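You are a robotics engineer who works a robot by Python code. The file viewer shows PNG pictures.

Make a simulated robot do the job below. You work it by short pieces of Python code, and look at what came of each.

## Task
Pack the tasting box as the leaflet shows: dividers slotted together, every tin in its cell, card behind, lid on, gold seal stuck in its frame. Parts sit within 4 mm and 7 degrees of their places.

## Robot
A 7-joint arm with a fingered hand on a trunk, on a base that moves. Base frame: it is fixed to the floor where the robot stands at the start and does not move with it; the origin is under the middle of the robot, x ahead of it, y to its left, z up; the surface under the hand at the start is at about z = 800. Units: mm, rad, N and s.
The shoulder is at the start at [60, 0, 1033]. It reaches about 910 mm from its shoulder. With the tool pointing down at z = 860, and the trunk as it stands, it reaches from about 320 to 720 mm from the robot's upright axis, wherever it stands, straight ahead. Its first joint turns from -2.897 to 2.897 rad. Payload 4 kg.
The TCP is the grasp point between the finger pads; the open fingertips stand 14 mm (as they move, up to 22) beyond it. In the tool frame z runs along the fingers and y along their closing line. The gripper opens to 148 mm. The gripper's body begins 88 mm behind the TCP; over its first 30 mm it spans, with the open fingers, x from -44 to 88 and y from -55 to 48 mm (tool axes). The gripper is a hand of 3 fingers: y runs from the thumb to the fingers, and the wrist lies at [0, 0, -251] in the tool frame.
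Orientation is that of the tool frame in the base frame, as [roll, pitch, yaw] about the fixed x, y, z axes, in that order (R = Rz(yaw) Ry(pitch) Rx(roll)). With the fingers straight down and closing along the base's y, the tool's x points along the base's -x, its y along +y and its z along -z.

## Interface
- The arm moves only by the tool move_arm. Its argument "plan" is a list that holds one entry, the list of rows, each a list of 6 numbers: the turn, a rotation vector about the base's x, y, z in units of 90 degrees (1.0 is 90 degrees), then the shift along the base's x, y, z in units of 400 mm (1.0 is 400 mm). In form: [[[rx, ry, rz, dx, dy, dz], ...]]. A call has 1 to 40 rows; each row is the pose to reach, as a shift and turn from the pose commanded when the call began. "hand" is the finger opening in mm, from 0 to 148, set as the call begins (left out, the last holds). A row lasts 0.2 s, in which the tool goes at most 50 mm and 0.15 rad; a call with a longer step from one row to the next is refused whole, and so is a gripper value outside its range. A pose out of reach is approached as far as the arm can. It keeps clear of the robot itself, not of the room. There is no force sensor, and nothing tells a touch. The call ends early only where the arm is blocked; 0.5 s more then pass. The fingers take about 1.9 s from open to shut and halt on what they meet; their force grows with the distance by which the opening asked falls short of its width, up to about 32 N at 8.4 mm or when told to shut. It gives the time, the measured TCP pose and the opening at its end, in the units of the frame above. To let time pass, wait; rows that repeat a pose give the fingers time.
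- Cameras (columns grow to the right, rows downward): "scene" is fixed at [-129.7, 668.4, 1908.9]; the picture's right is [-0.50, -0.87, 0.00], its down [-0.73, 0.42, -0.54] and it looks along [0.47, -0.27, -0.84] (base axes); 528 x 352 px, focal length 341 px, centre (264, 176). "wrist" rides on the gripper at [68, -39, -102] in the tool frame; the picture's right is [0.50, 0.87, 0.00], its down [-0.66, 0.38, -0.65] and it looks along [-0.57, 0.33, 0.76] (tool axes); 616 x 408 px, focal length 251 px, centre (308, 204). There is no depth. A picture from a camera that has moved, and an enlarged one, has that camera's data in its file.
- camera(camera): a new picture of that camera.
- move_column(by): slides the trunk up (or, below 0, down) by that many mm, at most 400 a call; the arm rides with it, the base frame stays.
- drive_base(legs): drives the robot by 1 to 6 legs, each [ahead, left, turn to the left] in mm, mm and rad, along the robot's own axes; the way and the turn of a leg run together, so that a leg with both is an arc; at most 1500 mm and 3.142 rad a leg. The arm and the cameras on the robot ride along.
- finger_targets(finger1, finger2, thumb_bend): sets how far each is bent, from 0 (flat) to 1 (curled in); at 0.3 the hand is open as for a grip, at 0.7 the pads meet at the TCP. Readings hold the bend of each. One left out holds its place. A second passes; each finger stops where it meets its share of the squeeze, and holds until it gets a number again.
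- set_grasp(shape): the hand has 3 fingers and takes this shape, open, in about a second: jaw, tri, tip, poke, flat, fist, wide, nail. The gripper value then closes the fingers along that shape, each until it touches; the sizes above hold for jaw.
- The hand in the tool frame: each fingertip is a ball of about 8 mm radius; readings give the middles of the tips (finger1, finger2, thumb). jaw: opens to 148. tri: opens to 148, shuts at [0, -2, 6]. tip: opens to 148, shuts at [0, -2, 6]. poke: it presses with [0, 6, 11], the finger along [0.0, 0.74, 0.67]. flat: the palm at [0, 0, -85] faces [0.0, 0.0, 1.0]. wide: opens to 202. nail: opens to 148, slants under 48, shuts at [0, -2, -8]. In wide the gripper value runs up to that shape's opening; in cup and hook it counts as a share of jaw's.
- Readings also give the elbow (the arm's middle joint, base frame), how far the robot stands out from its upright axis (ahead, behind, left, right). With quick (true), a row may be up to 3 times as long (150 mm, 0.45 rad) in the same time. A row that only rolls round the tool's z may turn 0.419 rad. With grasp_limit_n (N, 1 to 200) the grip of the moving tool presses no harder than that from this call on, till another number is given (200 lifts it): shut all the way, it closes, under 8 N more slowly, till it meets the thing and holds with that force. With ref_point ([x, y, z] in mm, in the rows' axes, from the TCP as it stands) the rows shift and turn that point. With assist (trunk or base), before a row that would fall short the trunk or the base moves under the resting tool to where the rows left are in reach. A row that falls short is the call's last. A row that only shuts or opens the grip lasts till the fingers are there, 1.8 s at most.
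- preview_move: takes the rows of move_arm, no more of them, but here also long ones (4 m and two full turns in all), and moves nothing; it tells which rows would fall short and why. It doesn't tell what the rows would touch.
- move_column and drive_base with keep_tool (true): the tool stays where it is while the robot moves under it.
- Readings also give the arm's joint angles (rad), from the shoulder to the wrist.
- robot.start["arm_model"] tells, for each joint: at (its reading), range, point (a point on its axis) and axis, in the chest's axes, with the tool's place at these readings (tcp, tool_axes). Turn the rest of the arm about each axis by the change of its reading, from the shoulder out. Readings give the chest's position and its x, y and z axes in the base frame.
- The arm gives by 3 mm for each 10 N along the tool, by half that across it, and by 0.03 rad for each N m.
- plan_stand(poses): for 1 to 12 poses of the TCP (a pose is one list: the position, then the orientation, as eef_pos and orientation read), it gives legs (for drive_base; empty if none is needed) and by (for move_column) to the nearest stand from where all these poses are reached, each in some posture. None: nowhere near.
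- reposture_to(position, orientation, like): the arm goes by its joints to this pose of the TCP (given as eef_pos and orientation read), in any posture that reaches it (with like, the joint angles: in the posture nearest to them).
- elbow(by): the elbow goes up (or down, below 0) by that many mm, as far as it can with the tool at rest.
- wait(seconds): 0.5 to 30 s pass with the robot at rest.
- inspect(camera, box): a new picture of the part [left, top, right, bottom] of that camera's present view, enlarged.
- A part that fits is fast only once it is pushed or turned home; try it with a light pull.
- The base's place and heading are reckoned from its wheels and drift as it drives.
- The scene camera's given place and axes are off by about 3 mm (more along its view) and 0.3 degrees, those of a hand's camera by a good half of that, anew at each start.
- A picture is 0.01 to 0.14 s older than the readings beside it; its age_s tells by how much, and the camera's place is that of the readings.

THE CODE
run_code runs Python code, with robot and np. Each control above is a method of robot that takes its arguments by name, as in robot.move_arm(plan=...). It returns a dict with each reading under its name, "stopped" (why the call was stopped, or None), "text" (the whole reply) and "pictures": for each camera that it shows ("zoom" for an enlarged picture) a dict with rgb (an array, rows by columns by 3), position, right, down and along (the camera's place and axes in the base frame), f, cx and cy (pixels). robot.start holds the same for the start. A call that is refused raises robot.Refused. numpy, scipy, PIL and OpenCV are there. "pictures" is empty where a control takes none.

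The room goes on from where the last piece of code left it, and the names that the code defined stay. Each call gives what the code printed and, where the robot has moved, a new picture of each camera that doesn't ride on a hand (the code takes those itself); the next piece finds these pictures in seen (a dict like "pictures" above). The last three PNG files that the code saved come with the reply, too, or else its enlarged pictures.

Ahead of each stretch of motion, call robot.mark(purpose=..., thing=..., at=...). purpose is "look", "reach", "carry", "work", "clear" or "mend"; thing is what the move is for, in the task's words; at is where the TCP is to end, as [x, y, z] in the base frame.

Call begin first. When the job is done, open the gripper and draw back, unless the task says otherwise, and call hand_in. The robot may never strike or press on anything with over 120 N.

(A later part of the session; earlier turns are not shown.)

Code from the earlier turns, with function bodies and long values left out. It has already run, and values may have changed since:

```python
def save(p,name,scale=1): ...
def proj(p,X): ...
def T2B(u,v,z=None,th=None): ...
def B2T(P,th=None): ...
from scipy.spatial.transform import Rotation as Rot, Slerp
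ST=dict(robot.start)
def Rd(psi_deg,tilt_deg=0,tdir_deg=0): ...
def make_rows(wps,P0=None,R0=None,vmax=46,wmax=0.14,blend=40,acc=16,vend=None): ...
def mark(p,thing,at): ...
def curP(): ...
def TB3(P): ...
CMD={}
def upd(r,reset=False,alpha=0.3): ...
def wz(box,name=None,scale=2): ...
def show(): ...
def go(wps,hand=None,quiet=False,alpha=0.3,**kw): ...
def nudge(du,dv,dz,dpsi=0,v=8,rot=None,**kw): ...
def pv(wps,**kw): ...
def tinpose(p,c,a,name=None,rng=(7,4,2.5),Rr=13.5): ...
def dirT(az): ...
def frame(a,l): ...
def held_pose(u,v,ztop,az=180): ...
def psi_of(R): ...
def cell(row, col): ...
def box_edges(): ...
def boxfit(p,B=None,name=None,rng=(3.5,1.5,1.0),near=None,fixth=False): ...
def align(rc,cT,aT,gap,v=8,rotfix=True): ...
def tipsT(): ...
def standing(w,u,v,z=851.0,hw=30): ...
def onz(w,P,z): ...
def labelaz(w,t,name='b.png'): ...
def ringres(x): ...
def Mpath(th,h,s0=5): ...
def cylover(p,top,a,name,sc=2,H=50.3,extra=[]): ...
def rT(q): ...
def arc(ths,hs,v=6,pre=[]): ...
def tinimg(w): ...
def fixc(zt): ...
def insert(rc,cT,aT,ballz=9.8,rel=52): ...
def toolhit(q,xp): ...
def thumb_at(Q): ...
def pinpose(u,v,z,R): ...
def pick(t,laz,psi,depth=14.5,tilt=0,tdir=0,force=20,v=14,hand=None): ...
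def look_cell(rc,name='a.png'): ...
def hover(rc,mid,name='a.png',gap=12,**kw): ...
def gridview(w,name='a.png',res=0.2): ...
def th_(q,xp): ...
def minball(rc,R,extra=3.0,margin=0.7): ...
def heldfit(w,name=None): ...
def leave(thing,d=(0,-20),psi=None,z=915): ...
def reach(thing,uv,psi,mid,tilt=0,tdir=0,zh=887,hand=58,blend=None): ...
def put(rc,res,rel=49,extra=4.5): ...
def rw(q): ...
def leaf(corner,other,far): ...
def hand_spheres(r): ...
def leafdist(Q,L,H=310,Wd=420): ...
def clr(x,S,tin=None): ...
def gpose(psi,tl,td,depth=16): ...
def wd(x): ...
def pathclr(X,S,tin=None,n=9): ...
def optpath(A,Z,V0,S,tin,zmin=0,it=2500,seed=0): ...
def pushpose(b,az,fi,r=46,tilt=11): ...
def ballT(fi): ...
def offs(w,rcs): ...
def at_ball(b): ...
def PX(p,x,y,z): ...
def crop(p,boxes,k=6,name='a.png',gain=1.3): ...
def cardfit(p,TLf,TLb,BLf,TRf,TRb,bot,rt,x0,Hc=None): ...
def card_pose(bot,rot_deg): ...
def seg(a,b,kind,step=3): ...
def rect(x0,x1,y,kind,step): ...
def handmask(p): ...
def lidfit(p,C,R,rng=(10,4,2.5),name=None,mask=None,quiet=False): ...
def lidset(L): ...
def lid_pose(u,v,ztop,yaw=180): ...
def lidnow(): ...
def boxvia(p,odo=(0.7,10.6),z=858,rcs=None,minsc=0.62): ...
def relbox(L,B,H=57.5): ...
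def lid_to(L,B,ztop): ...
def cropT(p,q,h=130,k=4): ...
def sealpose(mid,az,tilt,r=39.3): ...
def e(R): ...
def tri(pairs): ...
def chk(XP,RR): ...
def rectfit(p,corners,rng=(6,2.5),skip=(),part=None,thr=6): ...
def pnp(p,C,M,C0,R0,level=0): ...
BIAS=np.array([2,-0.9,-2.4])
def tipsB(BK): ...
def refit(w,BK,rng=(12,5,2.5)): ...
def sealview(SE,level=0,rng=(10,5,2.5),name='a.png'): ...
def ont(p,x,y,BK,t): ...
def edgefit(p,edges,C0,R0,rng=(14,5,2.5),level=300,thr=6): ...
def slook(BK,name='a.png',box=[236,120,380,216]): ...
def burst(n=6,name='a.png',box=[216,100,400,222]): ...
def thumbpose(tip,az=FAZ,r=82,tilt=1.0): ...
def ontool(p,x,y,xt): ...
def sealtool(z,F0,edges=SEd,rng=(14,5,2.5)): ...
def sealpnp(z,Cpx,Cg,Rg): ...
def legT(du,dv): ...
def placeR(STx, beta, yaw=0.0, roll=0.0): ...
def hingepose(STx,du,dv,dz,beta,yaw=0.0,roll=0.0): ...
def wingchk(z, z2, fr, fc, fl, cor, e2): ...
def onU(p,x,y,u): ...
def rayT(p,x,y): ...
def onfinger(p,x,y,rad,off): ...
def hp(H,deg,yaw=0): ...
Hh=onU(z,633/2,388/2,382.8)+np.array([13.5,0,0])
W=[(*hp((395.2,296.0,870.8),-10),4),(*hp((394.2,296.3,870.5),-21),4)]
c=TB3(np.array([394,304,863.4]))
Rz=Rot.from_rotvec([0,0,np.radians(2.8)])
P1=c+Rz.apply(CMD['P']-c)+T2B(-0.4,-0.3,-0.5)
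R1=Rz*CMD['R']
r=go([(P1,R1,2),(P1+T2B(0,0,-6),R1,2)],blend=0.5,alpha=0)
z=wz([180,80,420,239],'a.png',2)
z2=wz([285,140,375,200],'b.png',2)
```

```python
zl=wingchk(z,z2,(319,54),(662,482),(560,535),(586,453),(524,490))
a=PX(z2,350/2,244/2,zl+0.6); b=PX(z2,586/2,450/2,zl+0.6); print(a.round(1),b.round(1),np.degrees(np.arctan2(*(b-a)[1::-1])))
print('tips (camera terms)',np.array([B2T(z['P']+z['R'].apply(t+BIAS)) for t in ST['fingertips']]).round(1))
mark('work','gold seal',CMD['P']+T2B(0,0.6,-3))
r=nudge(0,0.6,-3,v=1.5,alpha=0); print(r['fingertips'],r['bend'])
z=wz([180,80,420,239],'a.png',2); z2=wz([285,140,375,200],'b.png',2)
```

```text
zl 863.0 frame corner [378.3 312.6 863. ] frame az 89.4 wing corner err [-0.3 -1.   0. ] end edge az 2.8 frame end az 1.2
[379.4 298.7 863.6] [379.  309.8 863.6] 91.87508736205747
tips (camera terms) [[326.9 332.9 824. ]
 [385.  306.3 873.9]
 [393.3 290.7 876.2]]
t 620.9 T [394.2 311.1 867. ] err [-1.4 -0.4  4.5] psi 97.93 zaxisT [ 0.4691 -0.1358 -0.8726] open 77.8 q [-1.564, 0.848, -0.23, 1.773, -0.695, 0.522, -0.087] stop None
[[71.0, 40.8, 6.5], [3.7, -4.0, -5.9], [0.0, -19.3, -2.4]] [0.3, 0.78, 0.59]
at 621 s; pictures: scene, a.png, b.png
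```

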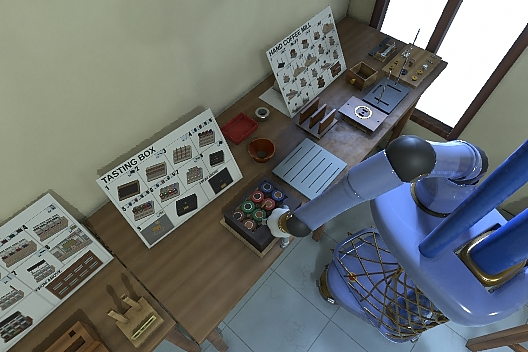

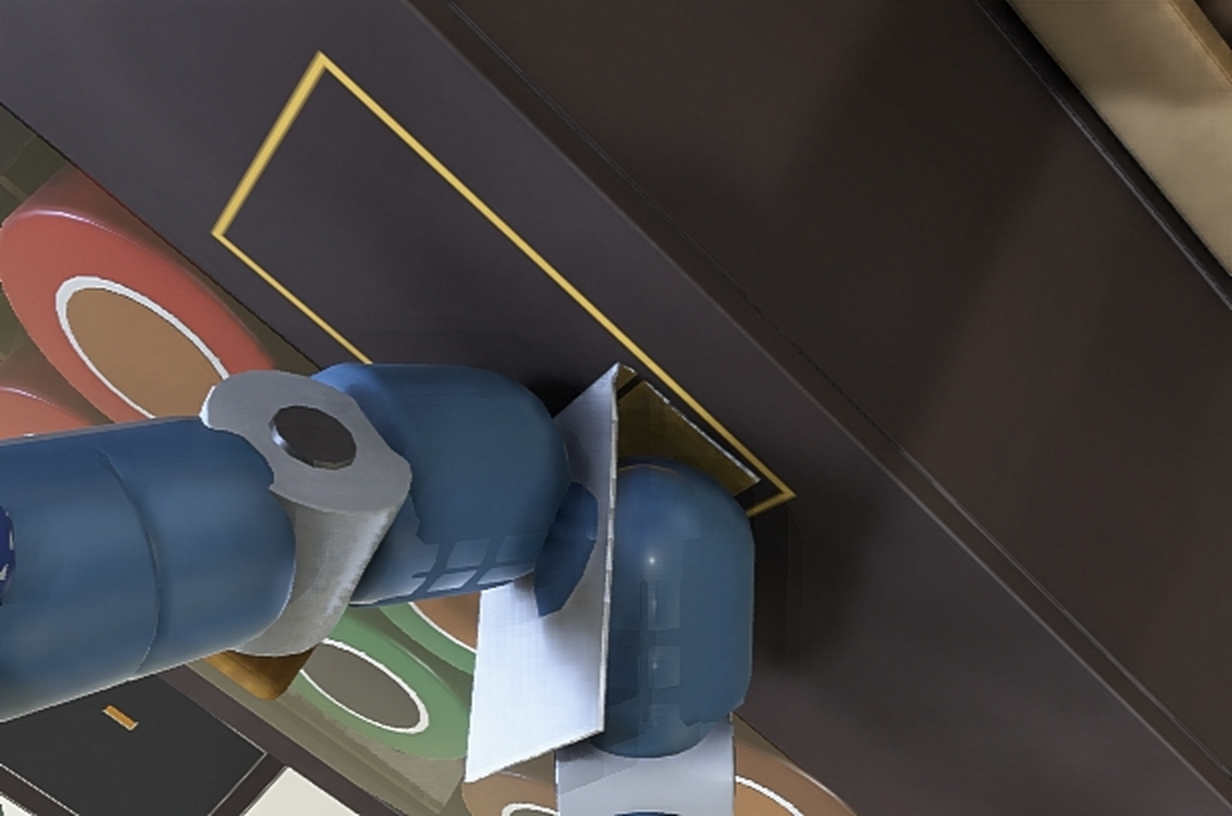

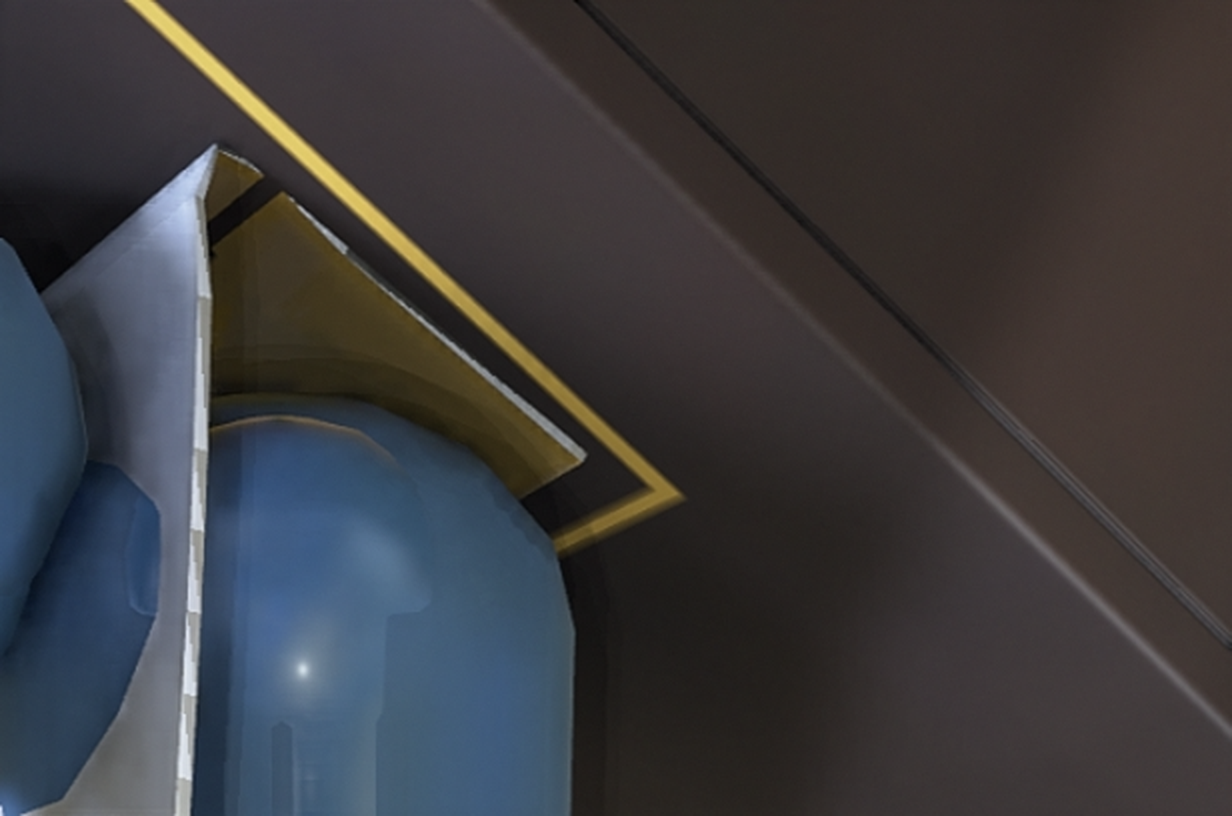

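```python
mark('clear','gold seal',curP())
r=robot.finger_targets(thumb_bend=0.3); upd(r,alpha=0); show(); print(r['fingertips'],r['bend'])
z=wz([150,60,420,239],'a.png',2)
```

```text
t 622.2 T [395.2 310.9 864.8] err [ 0.1 -0.6  1.4] psi 97.96 zaxisT [ 0.4686 -0.1359 -0.8729] open 94.3 q [-1.564, 0.855, -0.23, 1.772, -0.695, 0.517, -0.086] stop None
[[71.0, 40.8, 6.5], [4.0, -7.9, -8.0], [0.1, -42.0, 2.1]] [0.3, 0.8, 0.46]
at 622 s; pictures: scene, a.png
```

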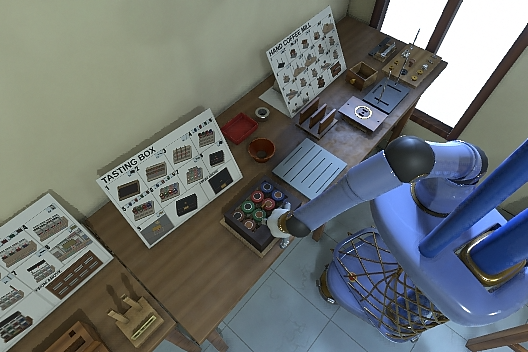

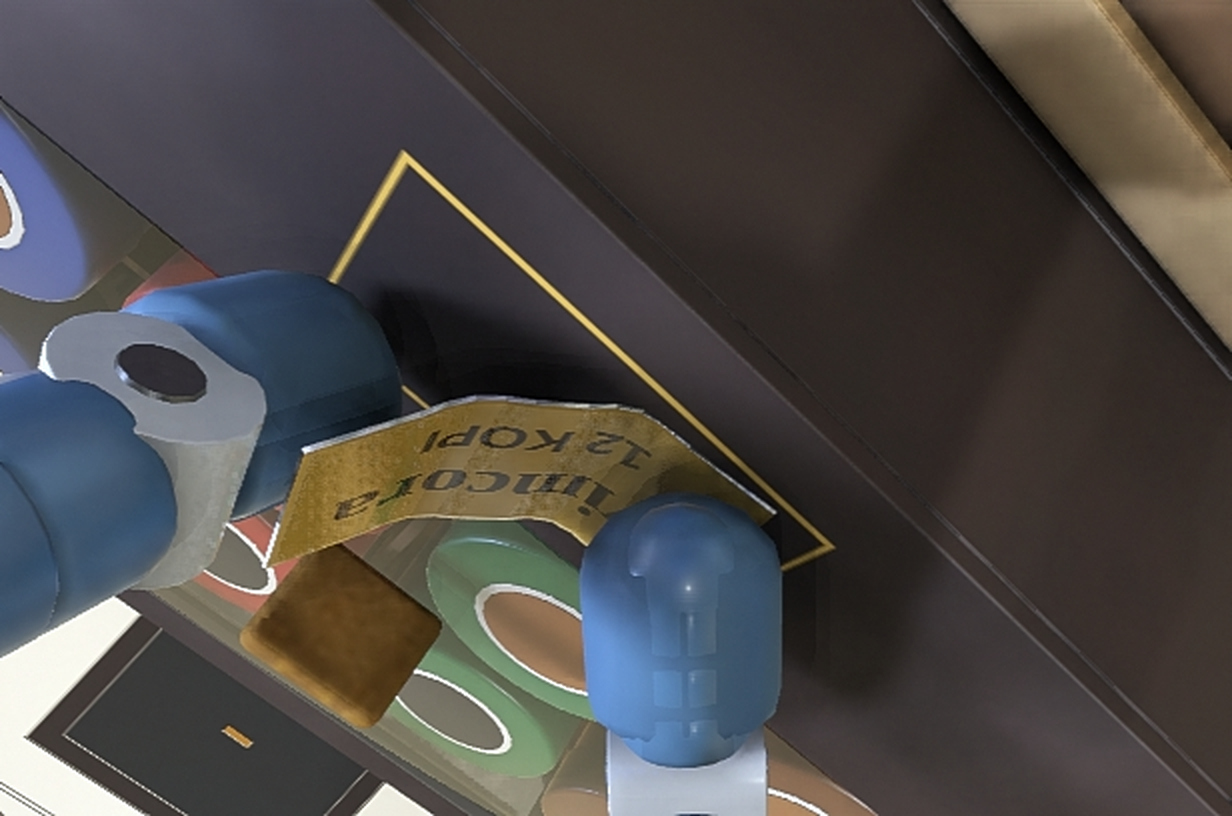

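```python
r=robot.wait(seconds=0.5); upd(r,alpha=0); show(); print(r['fingertips'],r['bend'])
z=wz([150,60,420,239],'a.png',2)
```

```text
t 622.9 T [395.2 311.  864.8] err [ 0.1 -0.6  1.4] psi 97.99 zaxisT [ 0.4687 -0.1359 -0.8729] open 96.8 q [-1.564, 0.853, -0.23, 1.772, -0.695, 0.517, -0.086] stop None
[[71.0, 40.8, 6.5], [5.2, -7.9, -7.4], [-0.5, -46.7, 4.1]] [0.3, 0.8, 0.47]
at 623 s; pictures: scene, a.png
```

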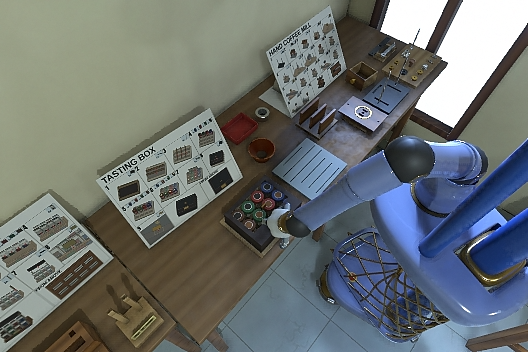

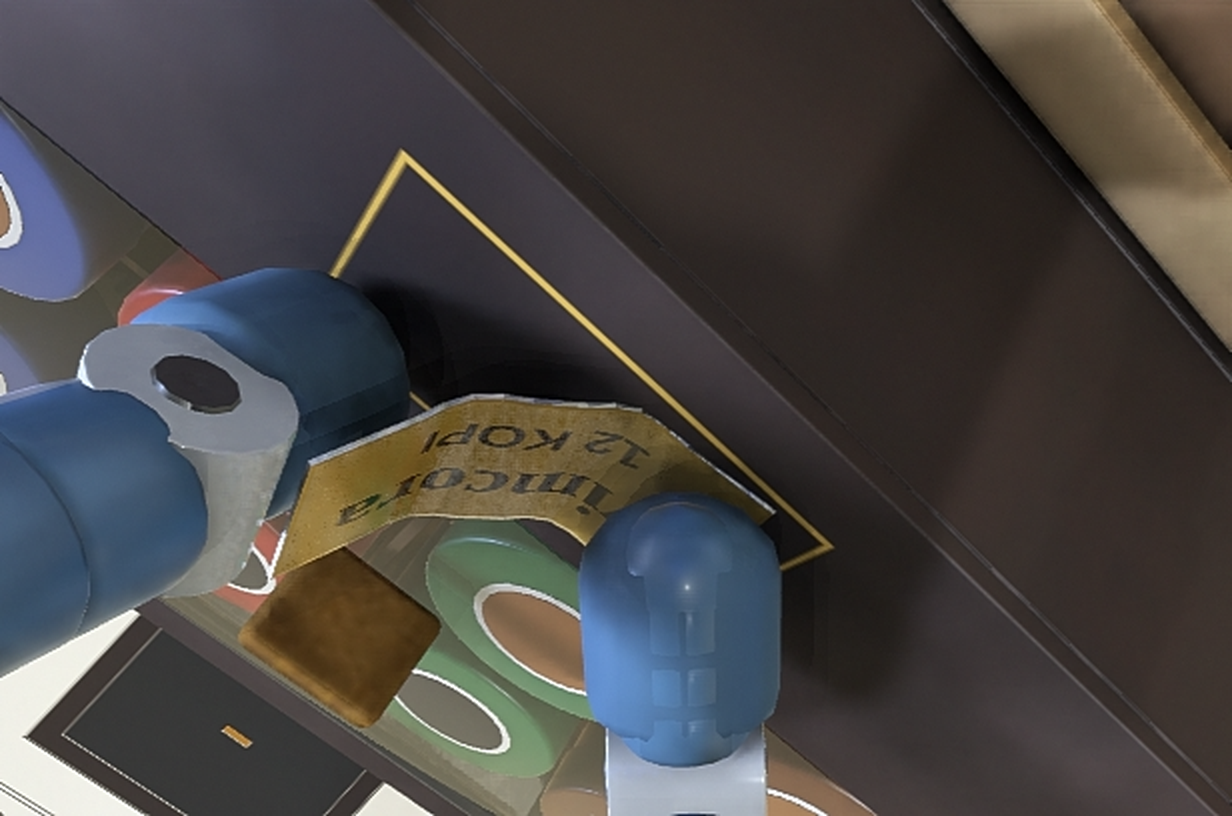

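```python
z2=wz([285,140,375,200],'b.png',2)
print('tips (camera terms)',np.array([B2T(z['P']+z['R'].apply(t+BIAS)) for t in ST['fingertips']]).round(1))
zl=wingchk(z,z,(404,158),(826,546),(785,568),(774,514),(762,523))
for uu in (379.,380.5): print(uu,[onU(z,*np.array(q)/2,uu).round(1) for q in [(309,463),(440,406),(474,396),(510,396),(615,406),(640,410),(690,447),(774,512)]])
for uu in (406.,407.5): print(uu,[onU(z,*np.array(q)/2,uu).round(1) for q in [(275,577),(410,516),(520,518),(580,542)]])
q=proj(seen['scene'],curP()[None])[0]
p=robot.inspect(camera='scene',box=[int(q[0]-21),int(q[1]-18),int(q[0]+21),int(q[1]+10)])['pictures']['zoom']; save(p,'c.png',2)
z3=wz([200,110,290,190],'a.png',2)
```

```text
tips (camera terms) [[328.  332.7 820.6]
 [385.6 302.2 872.2]
 [401.2 264.5 873.3]]
zl 862.4 frame corner [379.7 312.5 862.4] frame az 89.6 wing corner err [-0.1 -4.7  0. ] end edge az 6.1 frame end az 2.4
379.0 [array([379. , 269.5, 891.4]), array([379. , 274.4, 879.7]), array([379. , 276.1, 876.7]), array([379. , 278.5, 874.3]), array([379. , 286.5, 867.5]), array([379. , 288.6, 865.9]), array([379. , 294.6, 865.2]), array([379. , 305.4, 864.2])]
380.5 [array([380.5, 269.5, 890.6]), array([380.5, 274.5, 878.8]), array([380.5, 276.2, 875.8]), array([380.5, 278.6, 873.3]), array([380.5, 286.7, 866.3]), array([380.5, 288.9, 864.7]), array([380.5, 295. , 864. ]), array([380.5, 306. , 863. ])]
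406.0 [array([406. , 273.2, 890.3]), array([406. , 279.8, 875.9]), array([406. , 289.4, 867.5]), array([406. , 296.6, 864.9])]
407.5 [array([407.5, 273.2, 889.7]), array([407.5, 279.9, 875.1]), array([407.5, 289.7, 866.6]), array([407.5, 297. , 864. ])]
at 623 s; pictures: b.png, c.png, a.png
```

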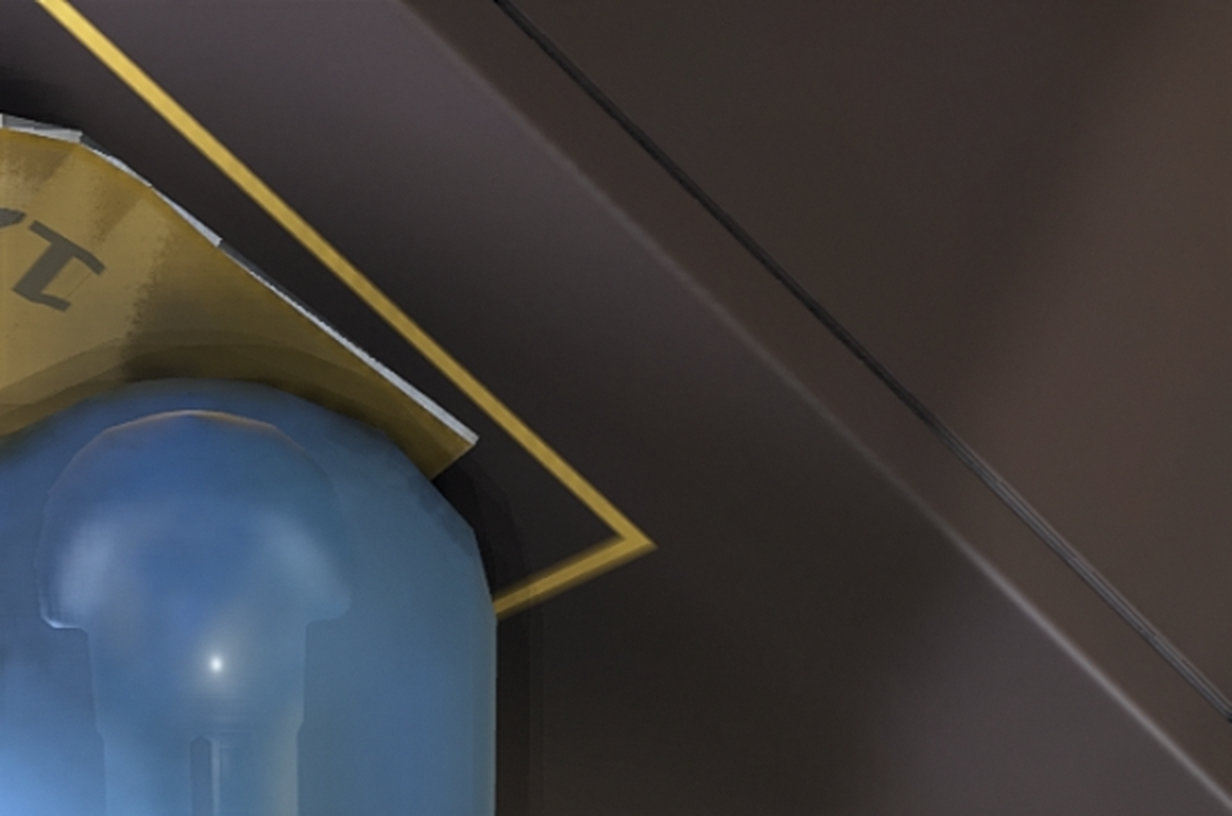

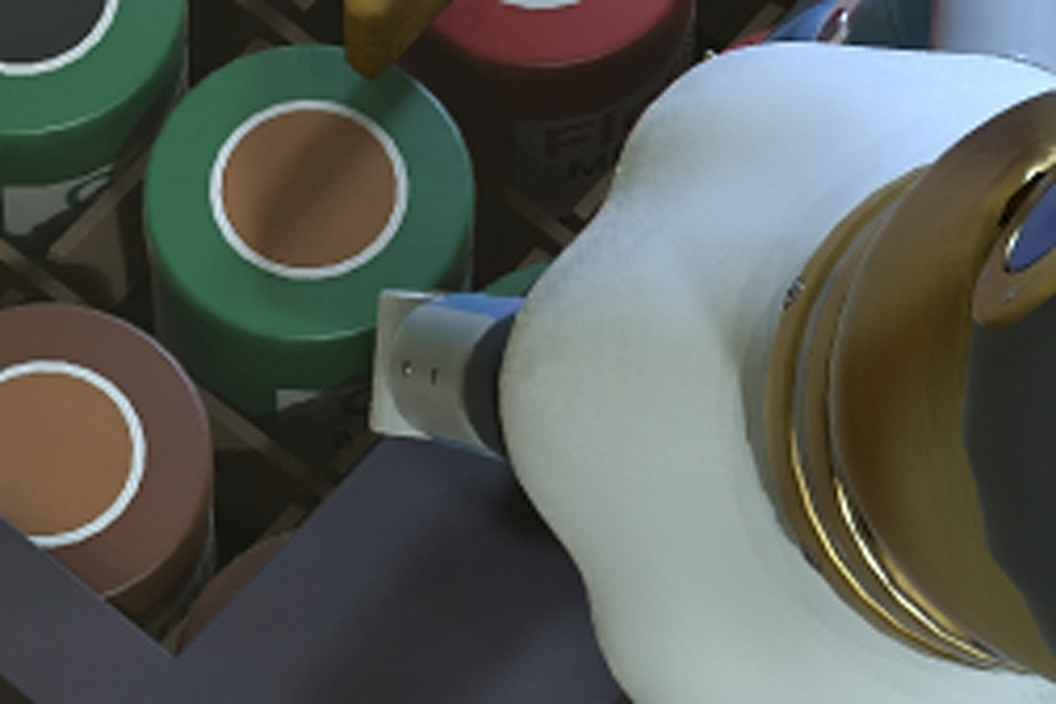

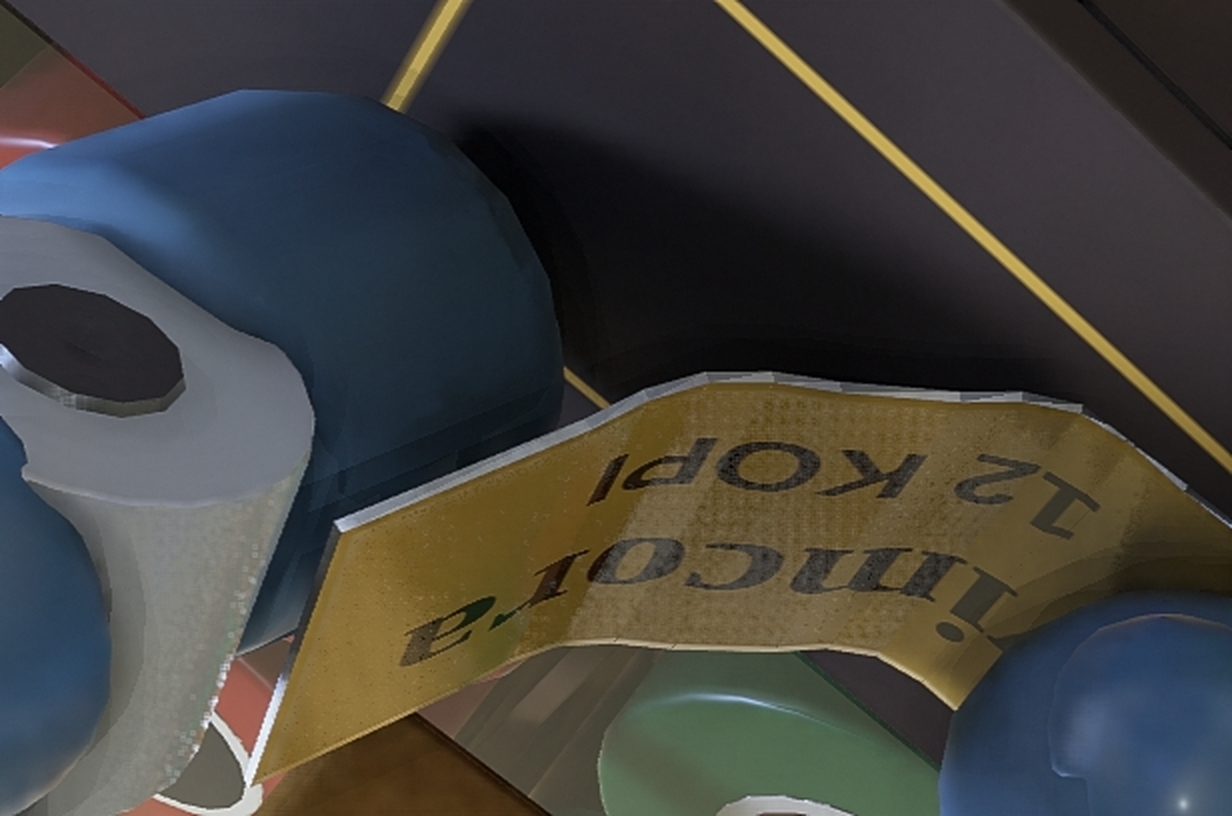

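```python
c=TB3(np.array([385.6,302.2,862.4])); Rz=Rot.from_rotvec([0,0,np.radians(-3.0)])
P1=c+Rz.apply(CMD['P']-c)+T2B(0,4.0,0); R1=Rz*CMD['R']
mark('mend','gold seal',P1)
r=go([(P1,R1,1.2)],alpha=0); print(r['fingertips'],r['bend'])
z=wz([150,60,420,239],'a.png',2); z2=wz([280,140,370,200],'b.png',2)
```

```text
t 624.0 T [395.3 314.  865.5] err [-0.4 -1.2  2.5] psi 95.18 zaxisT [ 0.4547 -0.1564 -0.8768] open 103.5 q [-1.55, 0.866, -0.213, 1.735, -0.66, 0.56, -0.082] stop None
[[71.0, 40.8, 6.5], [4.7, -8.7, -8.5], [-0.1, -54.7, 7.0]] [0.3, 0.8, 0.47]
at 624 s; pictures: scene, a.png, b.png
```

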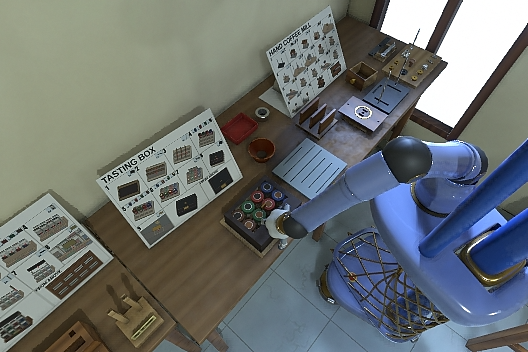

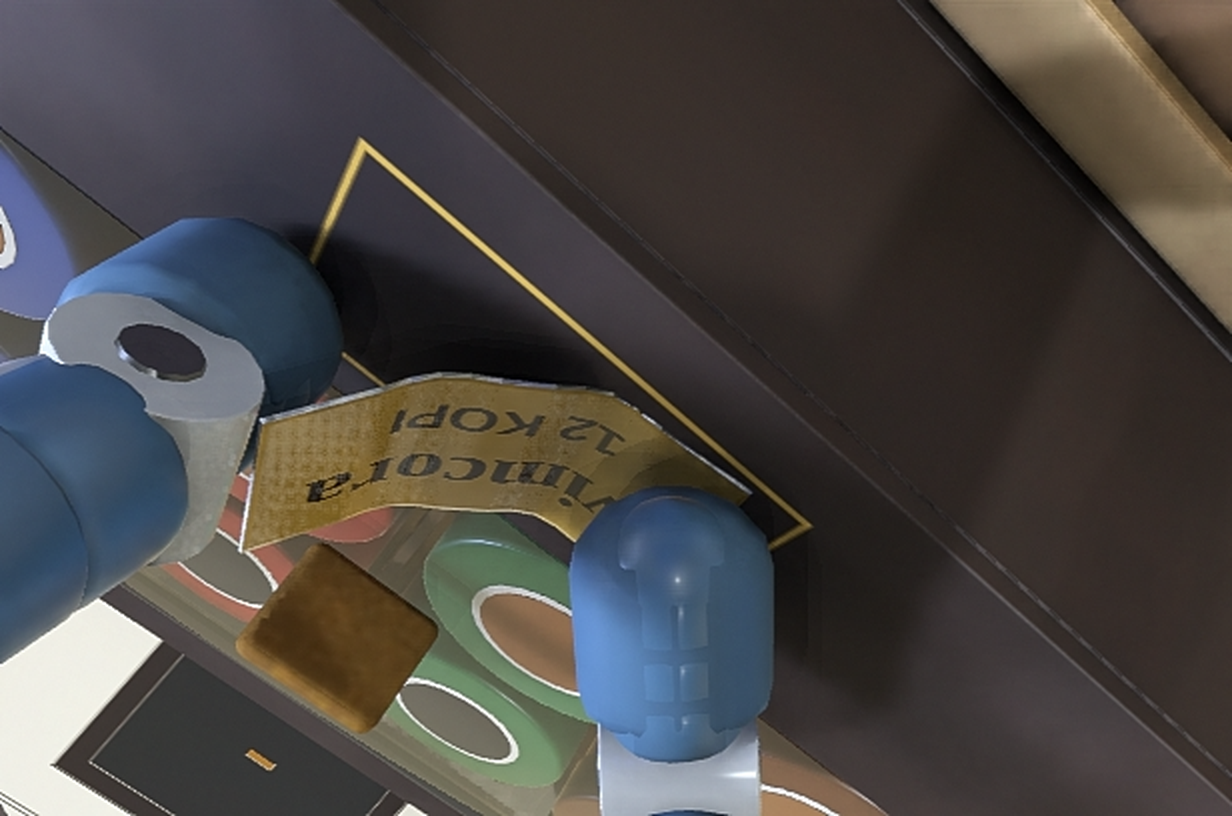

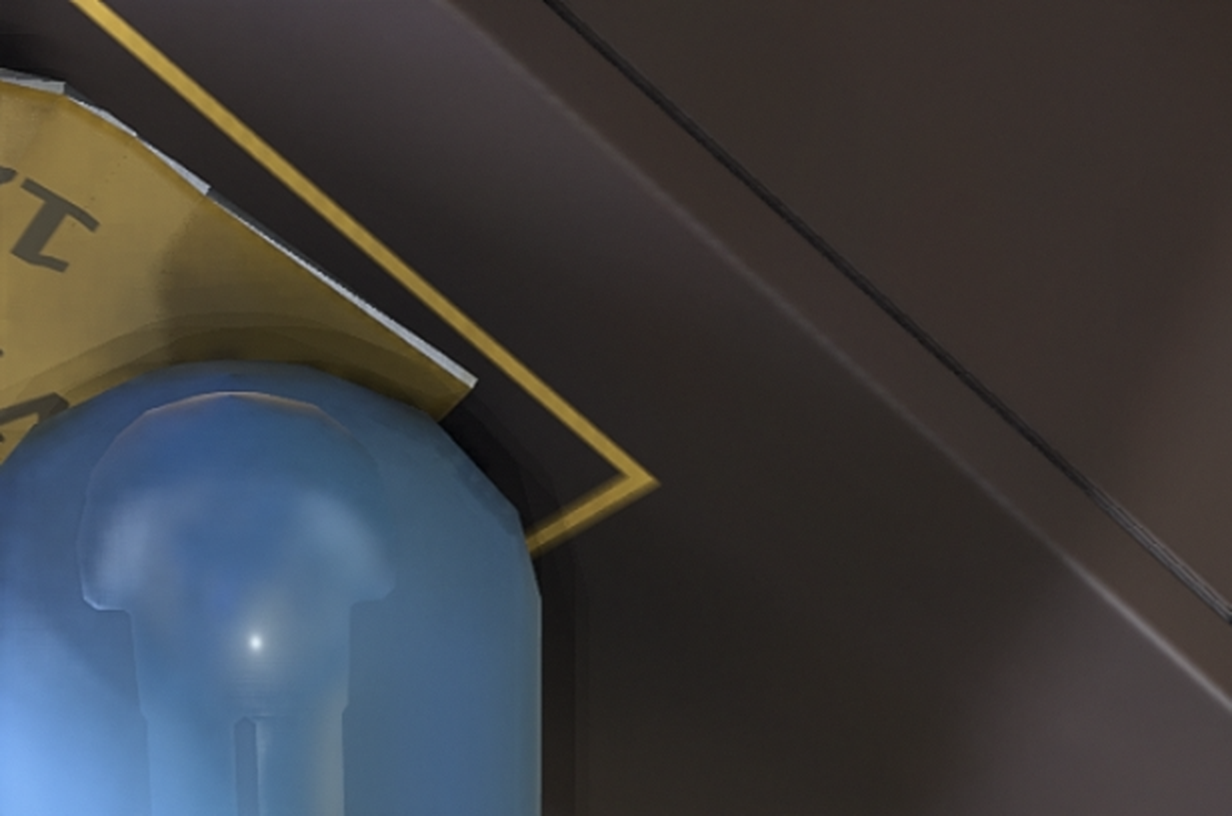

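```python
zl=wingchk(z,z2,(362,146),(643,480),(532,548),(476,386),(443,418))
print('tips (camera terms)',np.array([B2T(z['P']+z['R'].apply(t+BIAS)) for t in ST['fingertips']]).round(1))
mark('mend','gold seal',curP()+T2B(0,-5,3))
r=robot.finger_targets(thumb_bend=0.38); upd(r,alpha=0); show(); print(r['fingertips'],r['bend'])
r=nudge(0,0,5,v=2,alpha=0.3); print(r['fingertips'],r['bend'])
z=wz([150,60,420,239],'a.png',2); z2=wz([280,130,370,190],'b.png',2)
```

```text
zl 863.7 frame corner [378.7 313.1 863.7] frame az 89.7 wing corner err [-0.  -4.8  0. ] end edge az 6.6 frame end az 0.5
tips (camera terms) [[329.  339.2 821.9]
 [385.3 305.2 874.3]
 [400.6 258.9 872.9]]
t 625.0 T [395.3 314.1 865.5] err [-0.4 -1.2  2.5] psi 95.19 zaxisT [ 0.4548 -0.1562 -0.8768] open 116.7 q [-1.55, 0.866, -0.213, 1.735, -0.66, 0.56, -0.082] stop None
[[71.0, 40.8, 6.5], [4.7, -8.7, -8.5], [-0.1, -69.6, 5.9]] [0.3, 0.8, 0.39]
t 625.7 T [395.1 314.7 868.1] err [-0.7 -0.1 -0.9] psi 95.25 zaxisT [ 0.4563 -0.156  -0.876 ] open 116.8 q [-1.548, 0.86, -0.211, 1.737, -0.658, 0.564, -0.086] stop None
[[71.0, 40.8, 6.5], [5.3, -5.6, -6.8], [-0.1, -69.6, 5.9]] [0.3, 0.79, 0.39]
at 626 s; pictures: scene, a.png, b.png
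```

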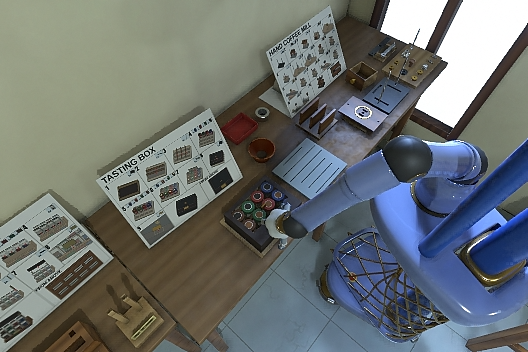

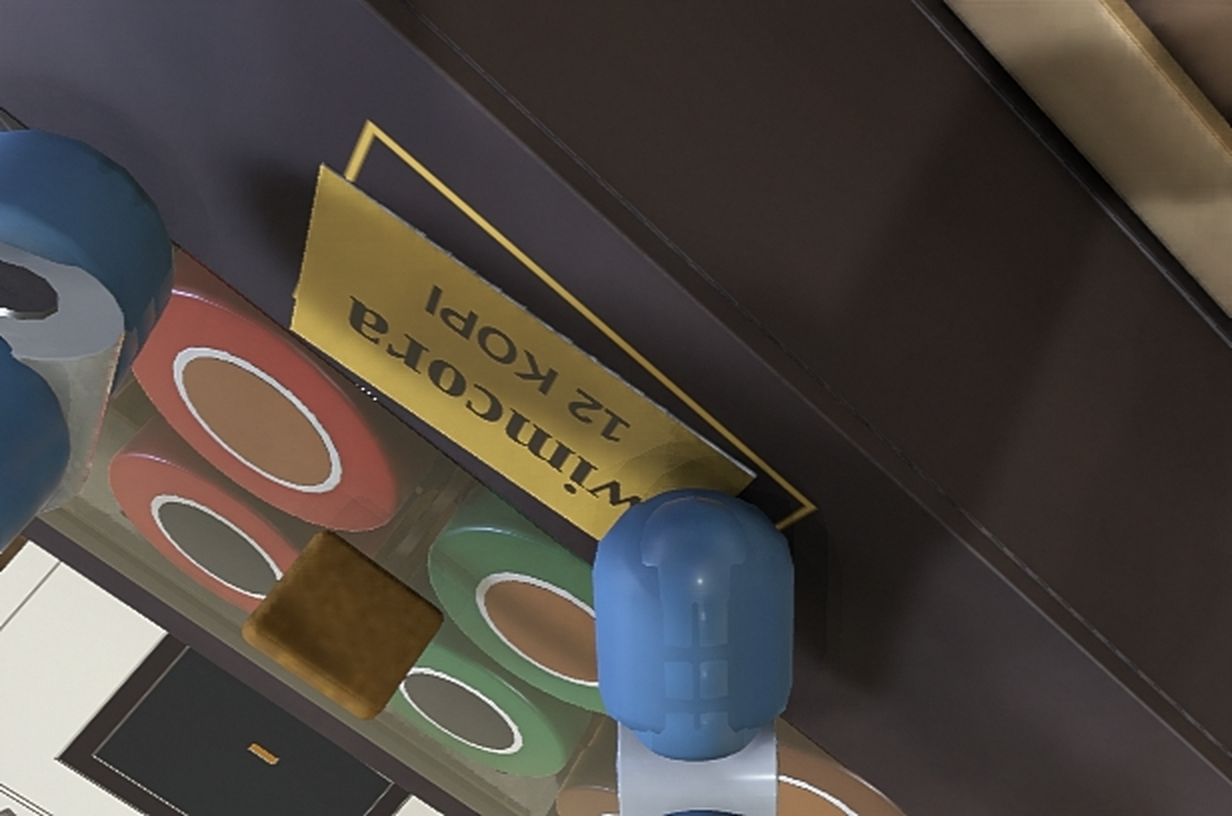

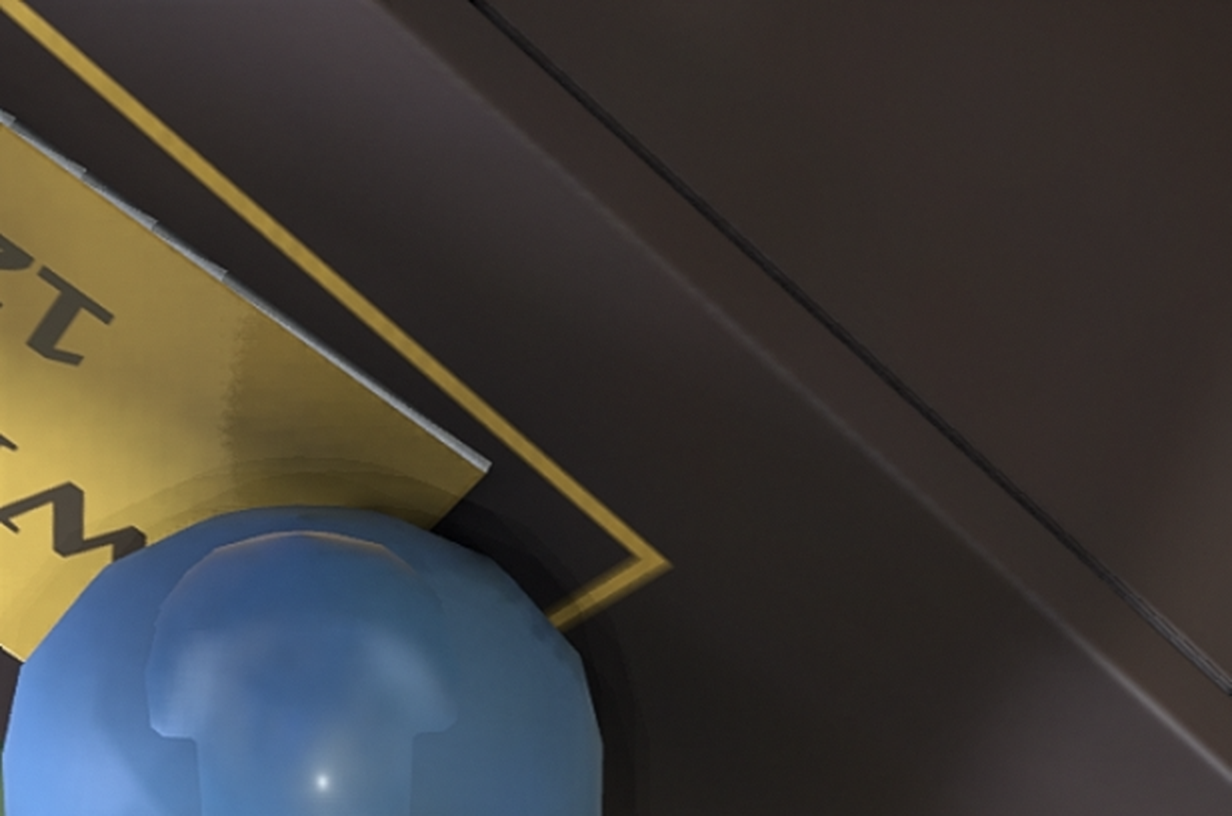

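```python
zl=wingchk(z,z2,(371,129),(655,562),(556,622),(490,469),(433,527))
f0=PX(z,371/2,129/2,zl); f1=PX(z2,655/2,562/2,zl); fa=np.arctan2(*(f1-f0)[1::-1])-np.pi/2; fc=(f0+f1)/2+14.8*np.array([np.cos(fa),np.sin(fa),0]); print('frame centre',fc.round(1),np.degrees(fa))
for h in (0.6,1.5,2.5):
    A=PX(z,754/2,476/2,zl+0.6); B_=PX(z,323/2,167/2,zl+h); C_=PX(z,290/2,328/2,zl+h); print(h,(A-fc).round(1),(B_-fc).round(1),(C_-fc).round(1),'len',np.linalg.norm(A-B_).round(1),'wid',np.linalg.norm(C_-B_).round(1),'az long',np.degrees(np.arctan2(*(A-B_)[1::-1])).round(1),'az short',np.degrees(np.arctan2(*(C_-B_)[1::-1])).round(1))
z3=wz([200,75,290,150],'a.png',2)
SEF=[((13.5,24),(13.5,-24)),((-13.5,-24),(-13.5,24)),((-13,-25),(13,-25))]
```

```text
zl 864.0 frame corner [378.5 313.3 864. ] frame az 89.8 wing corner err [ 0.  -4.8  0. ] end edge az 7.2 frame end az -0.2
frame centre [393.3 286.7 864. ] -0.15990046219441684
0.6 [-13.4  20.1   0.6] [ -7.  -29.    0.6] [ 19.7 -26.    0.6] len 49.5 wid 26.8 az long 97.3 az short 6.3
1.5 [-13.4  20.1   0.6] [ -8.2 -28.7   1.5] [ 18.1 -25.8   1.5] len 49.1 wid 26.5 az long 96.0 az short 6.3
2.5 [-13.4  20.1   0.6] [ -9.5 -28.4   2.5] [ 16.5 -25.5   2.5] len 48.7 wid 26.1 az long 94.5 az short 6.3
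at 626 s; pictures: a.png
```

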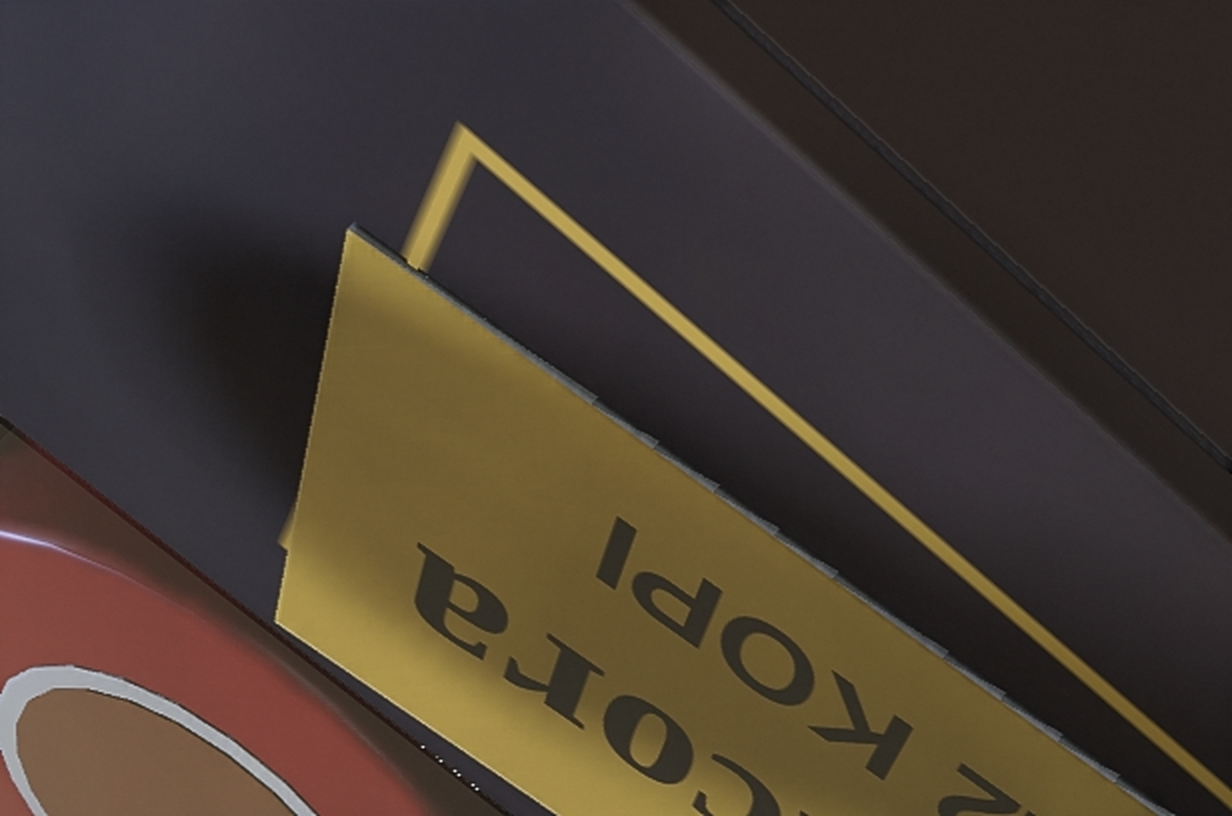

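```python
FCc=fc.copy(); print('window edge',(PX(z3,430/2,752/2,zl)-fc).round(1),(PX(z3,5/2,425/2,zl)-fc).round(1))
RP=Rd(100,9,220); print('down in tool',RP.inv().apply([0,0,-1.]).round(3))
T2=np.array([-8.7,5,6.0])
def tippose(du,dv,dz,R=None,t=None):
    R=RP if R is None else R; t=T2 if t is None else t
    return TB3(FCc+np.array([du,dv,dz]))-R.apply(t+BIAS),R
W=[(CMD['P']+T2B(0,0,45),None,14),(*tippose(15,-10,62),30),(*tippose(26,-23.5,34),20)]
XP,RR=make_rows(W,P0=CMD['P'],R0=CMD['R'],blend=15)
for P_,R_ in zip(XP,RR): print(np.array([B2T(P_+R_.apply(np.array(t)+BIAS)) for t in ST['fingertips']]).round(0).tolist())
r=pv(W,blend=15)
```

```text
window edge [ 21.5 -17.1   0. ] [ 21.6 -40.3   0. ]
down in tool [-0.135  0.078  0.988]
[[329.0, 340.0, 835.0], [385.0, 309.0, 885.0], [401.0, 245.0, 891.0]]
[[329.0, 340.0, 849.0], [385.0, 309.0, 899.0], [401.0, 245.0, 904.0]]
[[329.0, 339.0, 863.0], [385.0, 308.0, 913.0], [402.0, 244.0, 918.0]]
[[329.0, 336.0, 871.0], [386.0, 304.0, 920.0], [403.0, 241.0, 924.0]]
[[326.0, 331.0, 882.0], [388.0, 299.0, 924.0], [404.0, 236.0, 927.0]]
[[324.0, 323.0, 896.0], [390.0, 290.0, 930.0], [407.0, 227.0, 929.0]]
[[323.0, 313.0, 911.0], [393.0, 280.0, 934.0], [410.0, 217.0, 931.0]]
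[[323.0, 305.0, 923.0], [396.0, 272.0, 937.0], [412.0, 208.0, 931.0]]
[[325.0, 300.0, 929.0], [399.0, 267.0, 937.0], [414.0, 204.0, 928.0]]
[[331.0, 289.0, 914.0], [405.0, 256.0, 922.0], [421.0, 193.0, 914.0]]
[[335.0, 285.0, 906.0], [409.0, 252.0, 913.0], [424.0, 189.0, 905.0]]
11 rows; every row is in reach
fingertips at the last pose, as now bent (base frame): [[227.0, 380.0, 904.0], [308.0, 372.0, 911.0], [342.0, 317.0, 903.0]]
at 626 s; pictures: scene
```

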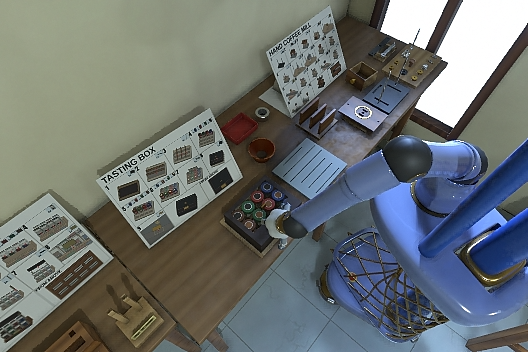

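```python
W=[(CMD['P']+T2B(0,0,18),None,10),(*tippose(24,-23.5,27),22)]
XP,RR=make_rows(W,P0=CMD['P'],R0=CMD['R'],blend=10)
A_=np.array([[B2T(P_+R_.apply(np.array(t)+BIAS)) for t in ST['fingertips']] for P_,R_ in zip(XP,RR)]); print(A_[:,1:,2].min(0),A_[:,0,0].max())
mark('mend','gold seal',W[-1][0])
r=go(W,blend=10,grasp_limit_n=20)
r=robot.finger_targets(finger2=0.69,thumb_bend=0.3); upd(r); print(r['fingertips'],r['bend'])
z=wz([200,60,440,219],'a.png',2)
```

```text
[882.88133269 888.04879976] 332.99061924374837
t 627.8 T [411.1 257.4 896.5] err [-1.  -1.2  0.9] psi 100.15 zaxisT [-0.1168 -0.1014 -0.988 ] open 115.7 q [-0.883, 0.852, 0.257, 1.524, -0.236, 0.956, -0.874] stop None
[[71.0, 40.8, 6.5], [-7.5, 5.3, 5.7], [0.2, -79.3, 7.5]] [0.3, 0.7, 0.33]
at 629 s; pictures: scene, a.png
```

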